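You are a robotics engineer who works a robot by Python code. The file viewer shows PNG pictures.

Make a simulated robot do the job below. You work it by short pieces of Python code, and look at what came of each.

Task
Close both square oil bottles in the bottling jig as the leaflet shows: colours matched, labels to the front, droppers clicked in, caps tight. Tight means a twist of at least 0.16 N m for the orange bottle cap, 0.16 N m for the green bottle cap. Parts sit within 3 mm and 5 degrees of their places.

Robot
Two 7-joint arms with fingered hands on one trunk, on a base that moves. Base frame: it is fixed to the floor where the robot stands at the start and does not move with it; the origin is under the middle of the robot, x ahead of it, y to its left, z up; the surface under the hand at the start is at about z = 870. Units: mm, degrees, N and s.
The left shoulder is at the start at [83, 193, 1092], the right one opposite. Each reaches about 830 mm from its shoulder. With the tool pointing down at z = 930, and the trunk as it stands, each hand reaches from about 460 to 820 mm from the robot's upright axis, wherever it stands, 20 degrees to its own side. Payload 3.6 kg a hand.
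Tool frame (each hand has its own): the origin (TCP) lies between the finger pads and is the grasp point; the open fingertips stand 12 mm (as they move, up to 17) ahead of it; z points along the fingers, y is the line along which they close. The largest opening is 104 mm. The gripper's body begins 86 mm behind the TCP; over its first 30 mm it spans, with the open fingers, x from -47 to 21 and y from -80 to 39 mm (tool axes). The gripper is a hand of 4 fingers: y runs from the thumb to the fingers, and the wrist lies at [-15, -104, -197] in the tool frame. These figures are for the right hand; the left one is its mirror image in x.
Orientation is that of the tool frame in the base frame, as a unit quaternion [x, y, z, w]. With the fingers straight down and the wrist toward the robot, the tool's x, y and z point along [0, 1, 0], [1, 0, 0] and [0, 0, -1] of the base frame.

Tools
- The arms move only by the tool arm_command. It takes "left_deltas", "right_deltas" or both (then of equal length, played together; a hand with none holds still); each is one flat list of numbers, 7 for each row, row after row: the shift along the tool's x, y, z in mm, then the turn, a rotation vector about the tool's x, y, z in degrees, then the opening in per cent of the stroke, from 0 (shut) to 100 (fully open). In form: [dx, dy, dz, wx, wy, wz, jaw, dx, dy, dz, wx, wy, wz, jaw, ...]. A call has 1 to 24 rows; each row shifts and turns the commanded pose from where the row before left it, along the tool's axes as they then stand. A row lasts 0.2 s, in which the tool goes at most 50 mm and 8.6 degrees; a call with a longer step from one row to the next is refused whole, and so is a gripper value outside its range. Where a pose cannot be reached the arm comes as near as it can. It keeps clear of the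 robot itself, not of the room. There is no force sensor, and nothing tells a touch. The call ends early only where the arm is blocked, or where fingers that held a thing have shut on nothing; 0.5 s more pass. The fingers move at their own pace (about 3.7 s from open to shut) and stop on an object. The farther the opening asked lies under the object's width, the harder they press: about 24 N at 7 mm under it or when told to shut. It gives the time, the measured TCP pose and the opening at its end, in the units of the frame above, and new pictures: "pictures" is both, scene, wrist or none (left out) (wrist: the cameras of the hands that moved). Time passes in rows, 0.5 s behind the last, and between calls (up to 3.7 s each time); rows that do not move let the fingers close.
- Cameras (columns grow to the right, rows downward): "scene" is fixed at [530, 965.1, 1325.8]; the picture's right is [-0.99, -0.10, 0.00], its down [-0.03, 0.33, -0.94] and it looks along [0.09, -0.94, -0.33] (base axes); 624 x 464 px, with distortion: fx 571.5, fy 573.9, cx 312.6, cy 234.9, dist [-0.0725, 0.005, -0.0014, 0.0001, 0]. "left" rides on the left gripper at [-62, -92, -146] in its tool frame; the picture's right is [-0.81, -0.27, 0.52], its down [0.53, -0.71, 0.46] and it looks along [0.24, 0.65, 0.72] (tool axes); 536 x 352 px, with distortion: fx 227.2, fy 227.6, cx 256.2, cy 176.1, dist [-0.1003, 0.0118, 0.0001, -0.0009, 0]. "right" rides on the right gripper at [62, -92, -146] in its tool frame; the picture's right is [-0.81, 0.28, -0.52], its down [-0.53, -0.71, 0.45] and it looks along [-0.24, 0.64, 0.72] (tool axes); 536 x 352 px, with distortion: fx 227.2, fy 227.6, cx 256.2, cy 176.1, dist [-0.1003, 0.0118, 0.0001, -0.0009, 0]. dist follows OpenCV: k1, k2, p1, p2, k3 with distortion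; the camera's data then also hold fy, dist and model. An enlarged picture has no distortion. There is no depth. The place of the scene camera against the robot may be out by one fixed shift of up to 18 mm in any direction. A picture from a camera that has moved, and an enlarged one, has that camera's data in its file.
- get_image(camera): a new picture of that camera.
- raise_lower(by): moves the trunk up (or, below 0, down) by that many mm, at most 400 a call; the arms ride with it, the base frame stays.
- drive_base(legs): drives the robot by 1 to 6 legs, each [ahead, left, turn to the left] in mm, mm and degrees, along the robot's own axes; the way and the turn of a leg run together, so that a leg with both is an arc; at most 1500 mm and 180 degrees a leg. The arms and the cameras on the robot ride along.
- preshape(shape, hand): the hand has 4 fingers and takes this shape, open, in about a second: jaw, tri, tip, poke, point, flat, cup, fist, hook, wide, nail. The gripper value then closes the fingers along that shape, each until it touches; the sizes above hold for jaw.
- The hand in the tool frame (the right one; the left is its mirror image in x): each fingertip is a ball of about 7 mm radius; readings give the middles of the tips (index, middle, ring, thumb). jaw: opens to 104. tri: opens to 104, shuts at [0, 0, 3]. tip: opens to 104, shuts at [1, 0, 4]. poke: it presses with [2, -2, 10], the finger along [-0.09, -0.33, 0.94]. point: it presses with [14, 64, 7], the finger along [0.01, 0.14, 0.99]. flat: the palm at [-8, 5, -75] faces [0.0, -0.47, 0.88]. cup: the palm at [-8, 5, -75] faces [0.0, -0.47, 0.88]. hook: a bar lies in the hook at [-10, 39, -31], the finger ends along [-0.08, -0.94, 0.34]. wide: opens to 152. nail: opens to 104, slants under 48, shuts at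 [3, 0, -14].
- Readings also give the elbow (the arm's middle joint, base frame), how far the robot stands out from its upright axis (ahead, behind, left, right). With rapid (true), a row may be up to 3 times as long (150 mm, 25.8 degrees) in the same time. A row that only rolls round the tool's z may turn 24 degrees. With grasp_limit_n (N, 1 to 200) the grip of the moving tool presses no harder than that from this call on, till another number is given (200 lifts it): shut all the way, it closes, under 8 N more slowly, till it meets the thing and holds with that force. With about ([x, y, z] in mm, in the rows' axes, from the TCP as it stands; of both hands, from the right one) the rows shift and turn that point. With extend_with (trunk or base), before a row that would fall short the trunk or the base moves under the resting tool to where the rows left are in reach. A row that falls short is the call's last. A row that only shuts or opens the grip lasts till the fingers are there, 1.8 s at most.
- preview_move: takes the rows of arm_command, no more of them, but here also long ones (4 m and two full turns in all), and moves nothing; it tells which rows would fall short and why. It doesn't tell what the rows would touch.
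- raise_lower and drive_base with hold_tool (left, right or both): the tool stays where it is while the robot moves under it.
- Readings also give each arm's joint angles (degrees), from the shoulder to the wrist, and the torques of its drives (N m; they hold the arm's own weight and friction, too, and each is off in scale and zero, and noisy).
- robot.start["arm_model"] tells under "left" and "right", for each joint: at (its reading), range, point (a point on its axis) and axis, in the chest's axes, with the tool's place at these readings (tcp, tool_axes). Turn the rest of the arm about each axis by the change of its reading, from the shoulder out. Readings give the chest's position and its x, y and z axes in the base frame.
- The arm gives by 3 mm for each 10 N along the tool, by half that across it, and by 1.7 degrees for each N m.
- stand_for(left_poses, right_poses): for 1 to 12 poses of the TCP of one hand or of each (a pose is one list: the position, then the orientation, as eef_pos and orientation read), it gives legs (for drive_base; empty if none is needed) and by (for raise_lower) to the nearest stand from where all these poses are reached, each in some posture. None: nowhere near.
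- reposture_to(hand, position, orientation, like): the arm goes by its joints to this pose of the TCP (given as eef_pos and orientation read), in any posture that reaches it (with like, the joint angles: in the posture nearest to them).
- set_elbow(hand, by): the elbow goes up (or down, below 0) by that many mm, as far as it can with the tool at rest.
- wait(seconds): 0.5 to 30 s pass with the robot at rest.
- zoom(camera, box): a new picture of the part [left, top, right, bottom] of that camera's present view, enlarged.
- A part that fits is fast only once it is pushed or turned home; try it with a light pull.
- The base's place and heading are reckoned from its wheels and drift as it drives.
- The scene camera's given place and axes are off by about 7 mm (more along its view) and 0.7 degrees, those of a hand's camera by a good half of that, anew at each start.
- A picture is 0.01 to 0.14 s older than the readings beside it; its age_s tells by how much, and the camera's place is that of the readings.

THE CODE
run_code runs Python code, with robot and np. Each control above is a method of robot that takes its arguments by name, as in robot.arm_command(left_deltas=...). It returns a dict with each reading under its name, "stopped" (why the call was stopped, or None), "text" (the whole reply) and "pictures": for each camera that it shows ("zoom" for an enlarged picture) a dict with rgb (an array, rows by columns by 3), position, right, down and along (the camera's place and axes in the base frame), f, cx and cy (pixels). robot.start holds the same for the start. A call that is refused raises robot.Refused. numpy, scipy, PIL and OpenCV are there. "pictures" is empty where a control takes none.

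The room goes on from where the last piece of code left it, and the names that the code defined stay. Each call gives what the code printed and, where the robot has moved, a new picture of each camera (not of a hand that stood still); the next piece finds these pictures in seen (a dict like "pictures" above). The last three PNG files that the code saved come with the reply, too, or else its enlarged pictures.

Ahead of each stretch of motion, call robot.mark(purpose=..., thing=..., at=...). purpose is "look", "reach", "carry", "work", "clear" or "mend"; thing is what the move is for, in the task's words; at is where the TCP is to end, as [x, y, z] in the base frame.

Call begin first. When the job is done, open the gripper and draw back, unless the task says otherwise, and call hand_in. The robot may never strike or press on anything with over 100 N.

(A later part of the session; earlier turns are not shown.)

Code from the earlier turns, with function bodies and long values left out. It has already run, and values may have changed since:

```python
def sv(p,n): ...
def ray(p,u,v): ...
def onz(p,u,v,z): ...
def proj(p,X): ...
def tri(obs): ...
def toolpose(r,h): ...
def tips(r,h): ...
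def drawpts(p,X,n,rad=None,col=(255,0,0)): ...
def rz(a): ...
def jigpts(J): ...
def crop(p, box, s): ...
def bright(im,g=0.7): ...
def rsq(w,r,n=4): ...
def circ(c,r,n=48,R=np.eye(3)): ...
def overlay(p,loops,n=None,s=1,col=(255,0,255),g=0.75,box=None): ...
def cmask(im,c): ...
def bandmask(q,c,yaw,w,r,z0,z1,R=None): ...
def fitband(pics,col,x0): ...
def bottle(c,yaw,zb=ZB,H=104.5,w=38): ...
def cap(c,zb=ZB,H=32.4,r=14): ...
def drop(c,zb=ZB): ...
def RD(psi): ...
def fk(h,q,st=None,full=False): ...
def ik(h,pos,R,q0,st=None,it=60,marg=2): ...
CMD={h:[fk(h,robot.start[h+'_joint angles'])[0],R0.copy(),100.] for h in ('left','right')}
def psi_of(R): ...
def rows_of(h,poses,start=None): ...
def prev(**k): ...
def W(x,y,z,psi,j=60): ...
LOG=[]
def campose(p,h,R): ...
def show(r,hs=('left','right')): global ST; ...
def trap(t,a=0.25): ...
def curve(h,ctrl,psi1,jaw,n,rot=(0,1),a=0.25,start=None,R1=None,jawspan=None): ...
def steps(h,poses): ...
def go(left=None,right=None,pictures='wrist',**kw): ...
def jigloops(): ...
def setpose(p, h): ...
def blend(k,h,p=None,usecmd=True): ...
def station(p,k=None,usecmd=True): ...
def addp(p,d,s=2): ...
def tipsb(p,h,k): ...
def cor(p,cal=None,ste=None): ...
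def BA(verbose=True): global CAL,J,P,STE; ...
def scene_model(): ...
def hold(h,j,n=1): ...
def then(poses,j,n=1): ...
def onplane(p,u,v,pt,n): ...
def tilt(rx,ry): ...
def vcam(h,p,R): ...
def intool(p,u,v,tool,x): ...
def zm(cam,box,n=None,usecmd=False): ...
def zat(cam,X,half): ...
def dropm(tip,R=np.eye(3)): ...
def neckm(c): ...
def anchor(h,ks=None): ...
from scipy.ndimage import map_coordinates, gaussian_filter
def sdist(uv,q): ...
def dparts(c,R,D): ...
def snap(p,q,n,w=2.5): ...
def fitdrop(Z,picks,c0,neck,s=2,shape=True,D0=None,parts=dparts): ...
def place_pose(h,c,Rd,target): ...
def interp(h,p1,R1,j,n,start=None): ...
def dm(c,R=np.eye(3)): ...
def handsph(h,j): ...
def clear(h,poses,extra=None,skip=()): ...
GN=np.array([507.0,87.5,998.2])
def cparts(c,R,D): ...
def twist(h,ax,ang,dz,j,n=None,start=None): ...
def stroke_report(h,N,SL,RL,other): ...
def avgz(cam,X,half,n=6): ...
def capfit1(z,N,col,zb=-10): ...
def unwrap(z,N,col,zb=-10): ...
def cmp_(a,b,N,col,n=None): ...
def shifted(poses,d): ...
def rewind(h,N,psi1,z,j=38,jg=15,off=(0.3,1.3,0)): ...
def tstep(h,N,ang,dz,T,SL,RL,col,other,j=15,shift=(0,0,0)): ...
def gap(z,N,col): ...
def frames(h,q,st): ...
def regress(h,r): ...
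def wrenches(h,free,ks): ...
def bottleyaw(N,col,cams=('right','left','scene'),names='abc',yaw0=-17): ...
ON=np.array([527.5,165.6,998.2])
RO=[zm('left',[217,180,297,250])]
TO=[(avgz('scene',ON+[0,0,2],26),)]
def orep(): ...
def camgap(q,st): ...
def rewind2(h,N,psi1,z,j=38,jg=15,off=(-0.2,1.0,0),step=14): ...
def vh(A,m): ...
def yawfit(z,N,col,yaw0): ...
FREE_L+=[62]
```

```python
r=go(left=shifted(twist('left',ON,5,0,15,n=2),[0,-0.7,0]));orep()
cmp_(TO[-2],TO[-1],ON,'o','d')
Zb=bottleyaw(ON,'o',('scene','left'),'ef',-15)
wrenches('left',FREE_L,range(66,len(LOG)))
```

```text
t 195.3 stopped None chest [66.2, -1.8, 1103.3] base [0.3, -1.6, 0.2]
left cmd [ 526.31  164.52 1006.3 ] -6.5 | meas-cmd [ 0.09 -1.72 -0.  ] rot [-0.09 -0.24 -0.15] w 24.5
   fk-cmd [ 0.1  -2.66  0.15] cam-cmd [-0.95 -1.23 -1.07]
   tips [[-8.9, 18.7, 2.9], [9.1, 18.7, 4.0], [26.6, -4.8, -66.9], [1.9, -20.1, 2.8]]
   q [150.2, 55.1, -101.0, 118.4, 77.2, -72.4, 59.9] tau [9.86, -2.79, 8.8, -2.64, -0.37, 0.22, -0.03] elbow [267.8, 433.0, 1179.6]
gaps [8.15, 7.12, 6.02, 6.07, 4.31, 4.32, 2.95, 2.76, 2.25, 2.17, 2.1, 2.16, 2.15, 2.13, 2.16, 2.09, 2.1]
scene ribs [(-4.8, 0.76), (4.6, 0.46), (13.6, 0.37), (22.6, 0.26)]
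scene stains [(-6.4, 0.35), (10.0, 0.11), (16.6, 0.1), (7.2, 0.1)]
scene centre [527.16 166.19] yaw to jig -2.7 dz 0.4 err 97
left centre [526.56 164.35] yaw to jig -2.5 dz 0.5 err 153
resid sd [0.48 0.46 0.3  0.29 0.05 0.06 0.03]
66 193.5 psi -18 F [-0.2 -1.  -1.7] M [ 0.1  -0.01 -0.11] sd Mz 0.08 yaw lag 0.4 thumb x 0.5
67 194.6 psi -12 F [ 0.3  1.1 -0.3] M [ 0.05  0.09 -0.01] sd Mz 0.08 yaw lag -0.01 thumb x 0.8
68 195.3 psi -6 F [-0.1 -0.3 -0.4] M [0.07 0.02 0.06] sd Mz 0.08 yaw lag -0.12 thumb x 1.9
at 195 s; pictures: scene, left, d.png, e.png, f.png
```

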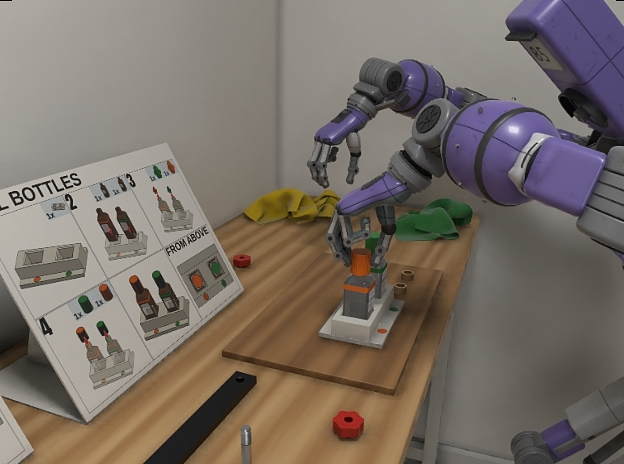

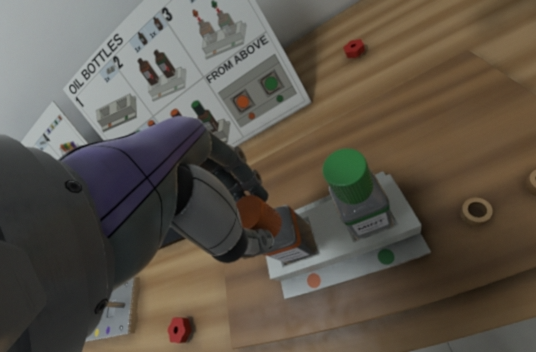

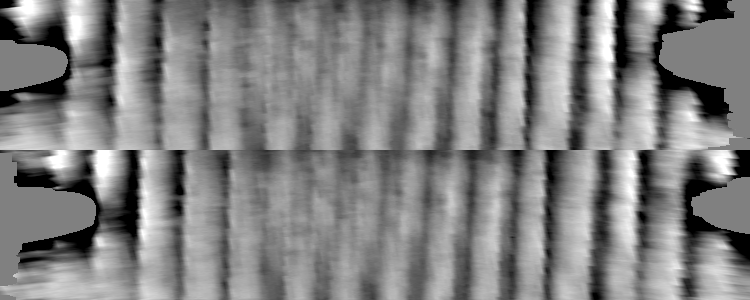

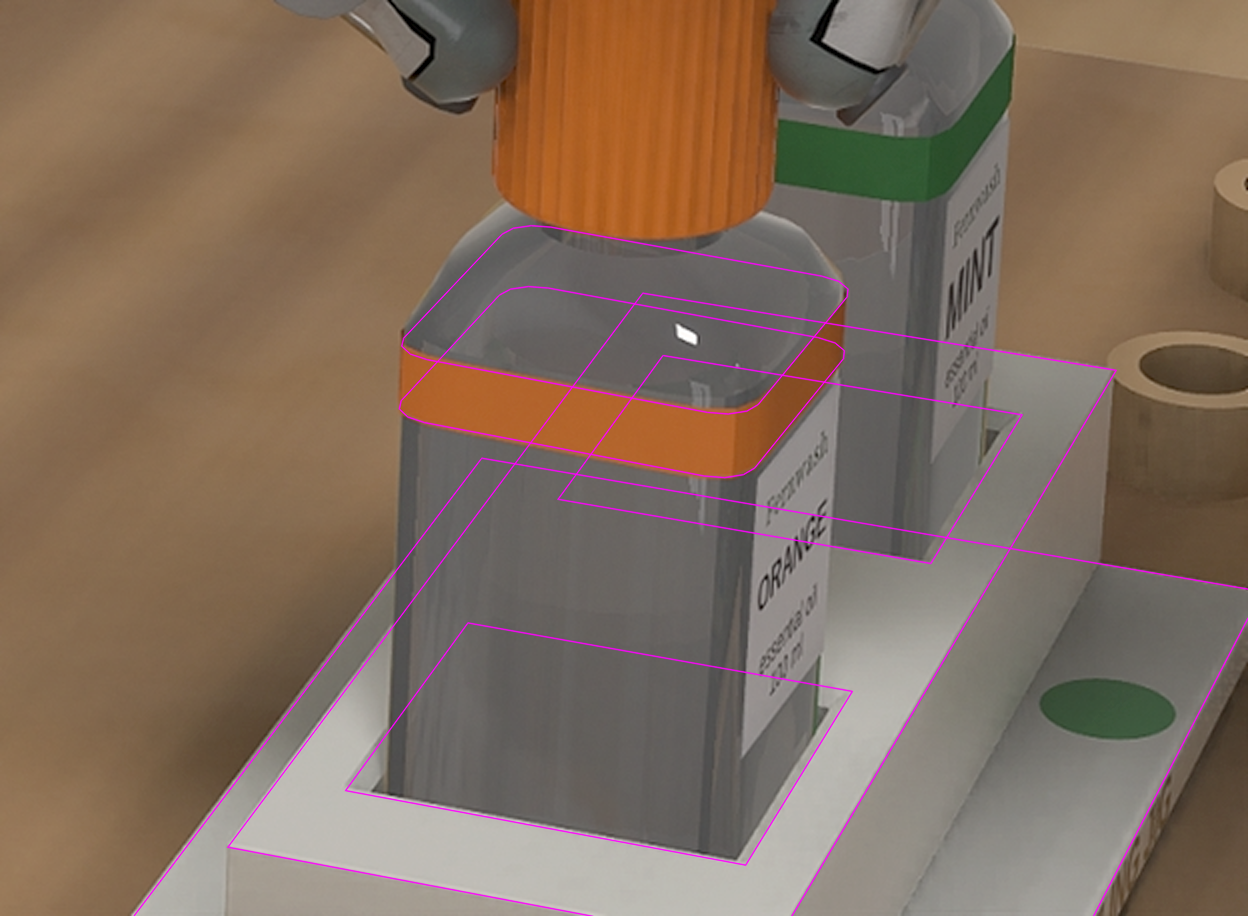

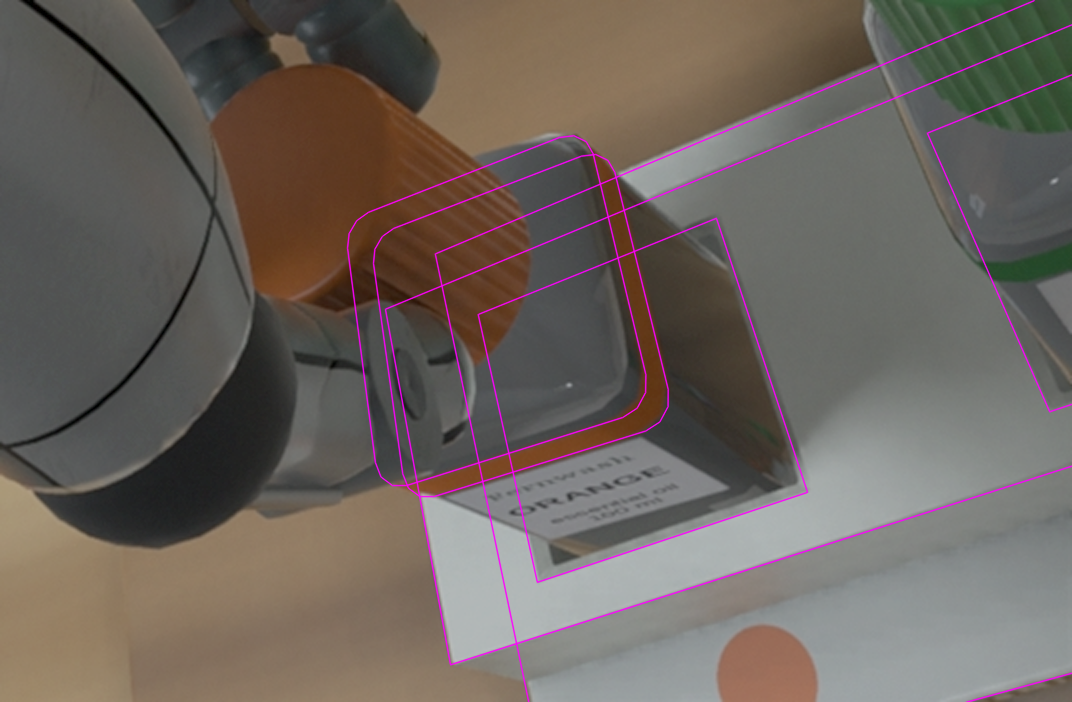

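```python
def unwrap2(z,N):
    q=cor(z); im=gaussian_filter(z['f32'],(1,0.8,0)); d=q['position']-N; az=np.arctan2(d[1],d[0]); t=np.array([-np.sin(az),np.cos(az),0])
    E=[]
    for sg in (-1,1):
        uv=proj(q,[N+sg*15*t+[0,0,h] for h in np.linspace(-12.5,-9,8)]); ts=np.linspace(-9,9,181); g=0
        for u,v in uv:
            f=lambda U:np.stack([map_coordinates(im[...,c],[np.full_like(U,v),U],order=3) for c in range(3)],1)
            g=g+f(u+ts+.5)-f(u+ts-.5)
        s=np.abs(g[:,0]-g[:,2]);w=np.clip(s-0.6*s.max(),0,None);E.append((ts*w).sum()/w.sum())
    o=np.array([np.mean(E),0]); A=az+np.radians(np.arange(-60,60,0.1)); pr=0
    for h in np.linspace(-12,-7,16):
        uv=proj(q,np.c_[N[0]+15*np.cos(A),N[1]+15*np.sin(A),np.full_like(A,N[2]+h)])+o
        pr=pr+np.log(map_coordinates(z['f32'][...,0],[uv[:,1],uv[:,0]],order=1))
    pr=pr-gaussian_filter(pr,60); ph=np.angle((pr*np.exp(-1j*A*40)*np.abs(np.sin(A-az)))[100:-100].sum())
    return np.round(E,1),pr
R_=[unwrap2(t[0],ON) for t in TO[-8:]]
for i in range(len(R_)):
    a,b=R_[max(i-1,0)][1],R_[i][1]; cc=[np.corrcoef(a[200:1000],b[200-s:1000-s])[0,1] for s in range(-110,111)]
    pk=sorted([k for k in range(1,220) if cc[k]>cc[k-1] and cc[k]>cc[k+1]],key=lambda k:-cc[k])
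    print(i,R_[i][0],[((k-110)/10,round(cc[k],2)) for k in pk[:3]])
```

```text
0 [-0.7  0.3] [(0.0, np.float64(1.0)), (9.2, np.float64(0.75)), (-9.4, np.float64(0.73))]
1 [-2.1 -1.3] [(-5.1, np.float64(0.92)), (3.9, np.float64(0.85))]
2 [-4.2 -3.8] [(-4.3, np.float64(0.97)), (4.8, np.float64(0.81))]
3 [1.9 2.3] [(9.1, np.float64(0.96)), (0.0, np.float64(0.87)), (-9.2, np.float64(0.8))]
4 [1.6 1.9] [(0.3, np.float64(0.99)), (9.4, np.float64(0.82)), (-8.9, np.float64(0.81))]
5 [0.2 1.4] [(-0.2, np.float64(0.99)), (8.9, np.float64(0.81)), (-9.4, np.float64(0.8))]
6 [0.9 0.9] [(0.0, np.float64(1.0)), (9.1, np.float64(0.81)), (-9.3, np.float64(0.77))]
7 [1.3 2.2] [(-2.3, np.float64(0.99)), (6.8, np.float64(0.8))]
at 195 s; pictures: none, as the robot has not moved
```

```python
r=go(left=twist('left',ON,1.8,0,15,n=2))
lw=np.array([465,270,1110.]);p0=CMD['left'][0];ps=psi_of(CMD['left'][1])
pl=hold('left',45)+curve('left',[p0+[0,30,70],lw],ps,80,9,start=[p0,CMD['left'][1],45])
cl=clear('left',[(p,R,45) for p,R,j in pl[1:]]);print(steps('left',pl),cl)
rr=prev(left=pl)
if 'short' not in rr['text'] and min(cl.values())>2:
    robot.mark(purpose='clear',thing='orange bottle cap',at=lw.tolist())
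    r=go(left=pl)
    bottleyaw(ON,'o',('scene','left'),'ef',-15);bottleyaw(GN,'g',('right','left'),'ef',-15)
    print('pockets',P['op'],P['gp'])
    zo=avgz('scene',ON+[0,0,2],26);print('gap',gap(zo,ON,'o'))
    overlay(zm('scene',[305,220,425,355]),jigloops(),'a',2)
    overlay(zat('left',(ON+GN)/2-[0,0,45],110),[],'b',2)
    s1=robot.get_image(camera='scene')['pictures']['scene']['rgb'];sv(np.hstack([robot.start['pictures']['scene']['rgb'],s1]),'c')
```

```text
t 196.0 stopped None chest [66.1, -1.7, 1103.3] base [0.3, -1.6, 0.2]
left cmd [ 526.34  164.48 1006.3 ] -4.7 | meas-cmd [-0.14 -1.48  0.3 ] rot [-0.09 -0.24 -0.24] w 23.0
   fk-cmd [-0.46 -2.99  0.27] cam-cmd [ 0.27 -1.37 -0.58]
   tips [[-8.9, 18.7, 2.9], [9.1, 18.7, 4.0], [26.6, -4.8, -66.9], [0.8, -18.6, 3.1]]
   q [150.3, 54.6, -101.0, 118.6, 76.7, -73.5, 62.0] tau [9.69, -2.93, 8.7, -2.36, -0.44, 0.24, 0.0] elbow [269.2, 429.0, 1181.7]
(np.float64(24.7), np.float64(0.0)) {'gbody': 55.5, 'gnoz': 57.0, 'obody': 24.3, 'onoz': 4.9, 'ring1': 183.4, 'ring2': 239.6, 'jig': 77.7}
every row is in reach
left fingertips at the last pose, as now bent (base frame): [[482.0, 258.0, 1107.0], [484.0, 276.0, 1106.0], [461.0, 295.0, 1176.0], [445.0, 271.0, 1107.0]]
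t 199.5 stopped None chest [66.1, -0.1, 1103.7] base [0.3, -1.6, 0.2]
left cmd [ 465.  270. 1110.] -4.7 | meas-cmd [-1.3 -1.   0. ] rot [-0.08 -0.08  0.24] w 84.5
   fk-cmd [-0.65 -1.72 -0.3 ] cam-cmd [-1.16 -0.85  0.85]
   tips [[-9.0, 49.0, 4.0], [8.5, 47.6, 4.3], [24.8, -6.3, -55.2], [0.1, -48.5, 3.2]]
   q [149.1, 70.5, -76.5, 116.7, 90.2, -92.5, 42.3] tau [7.34, -3.66, 7.52, -2.98, -0.29, 0.38, -0.11] elbow [198.2, 478.3, 1155.6]
scene centre [526.96 165.65] yaw to jig 1.3 dz 0.3 err 114
left centre [527.4  165.55] yaw to jig 1.6 dz 0.0 err 73
right centre [507.53  87.17] yaw to jig -0.0 dz -0.0 err 267
left centre [507.68  88.23] yaw to jig -0.4 dz -0.2 err 147
pockets [527.56 165.02 918.23] [507.2   87.31 918.23]
gap 2.09
at 199 s; pictures: scene, left, a.png, b.png, c.png
```

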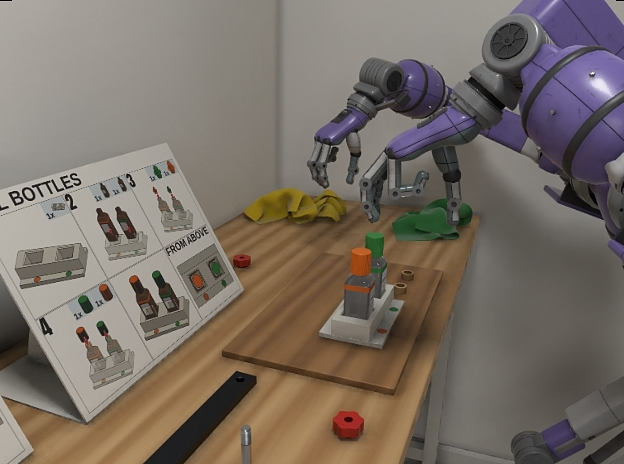

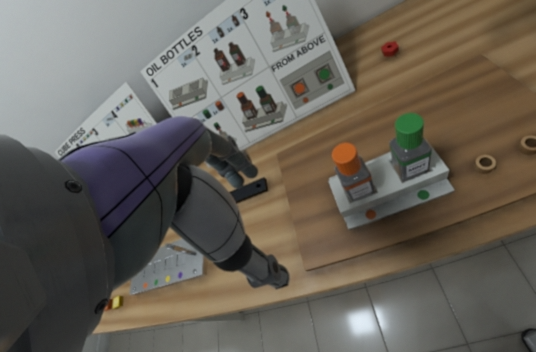

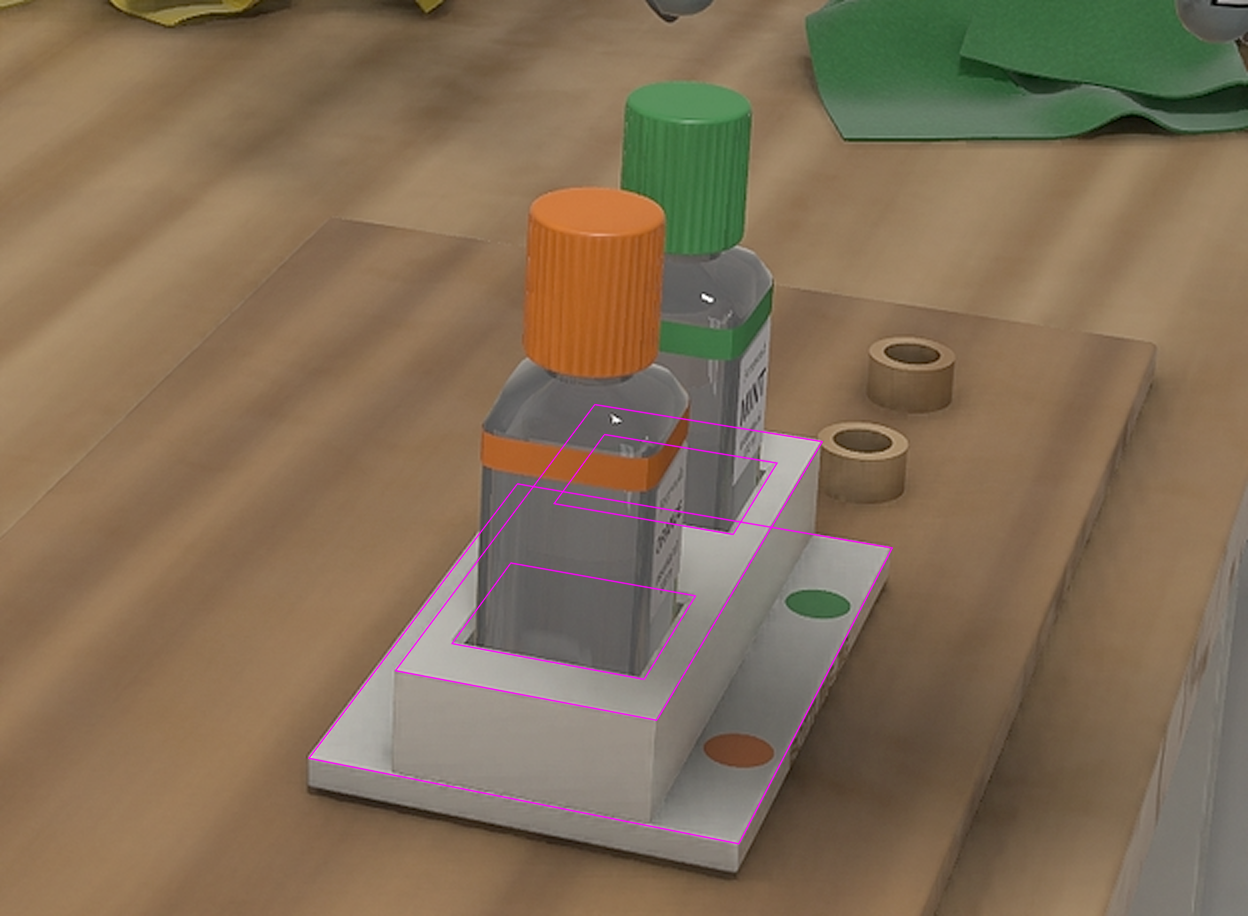

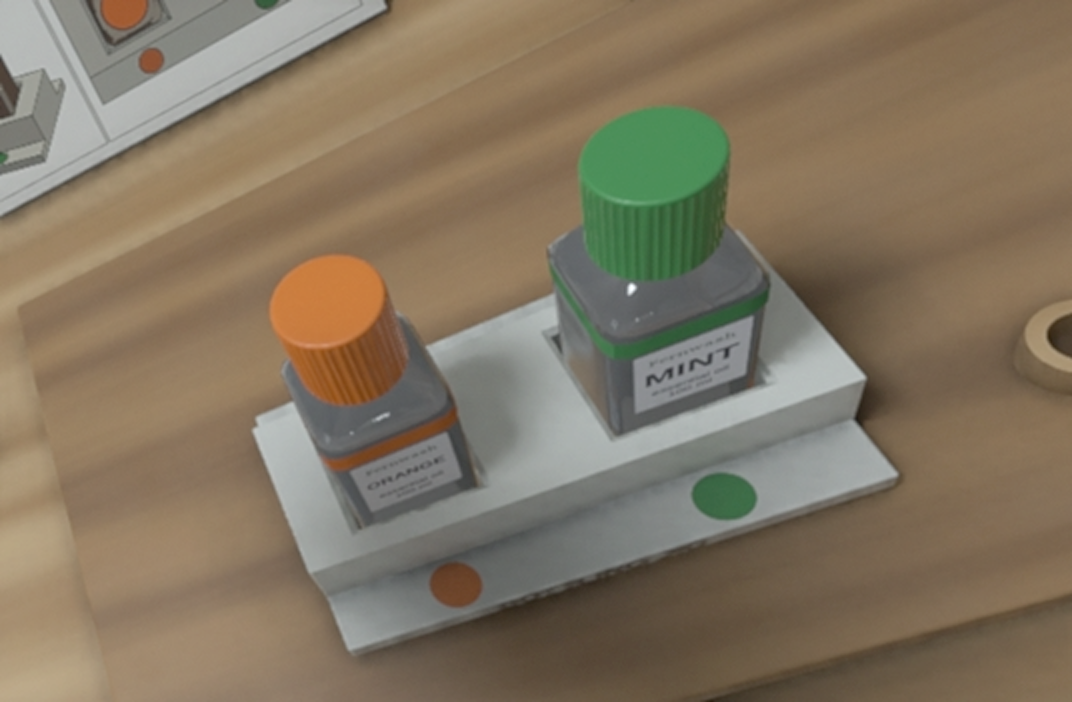

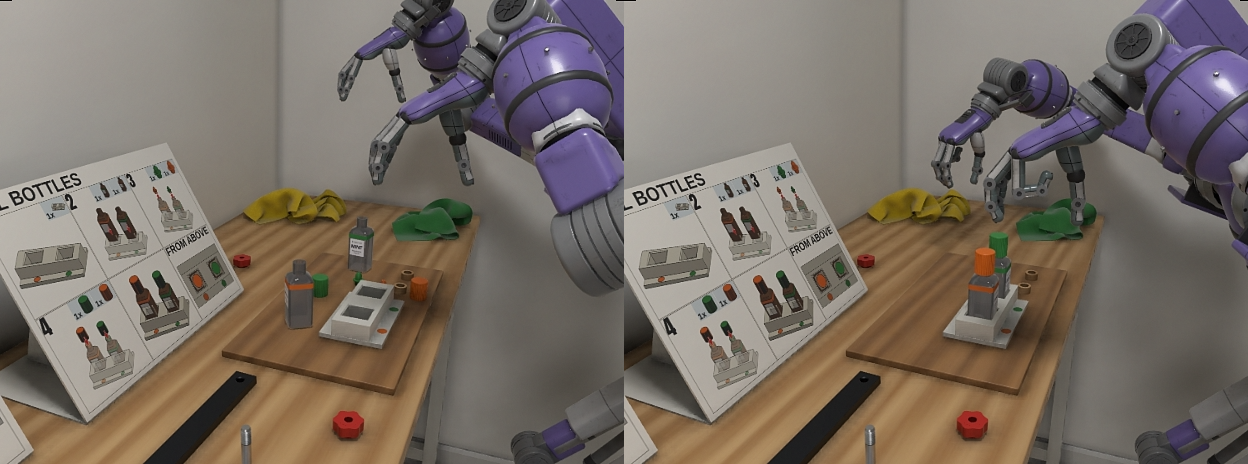

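Request:
hand_in()

```text
Handed in.
```

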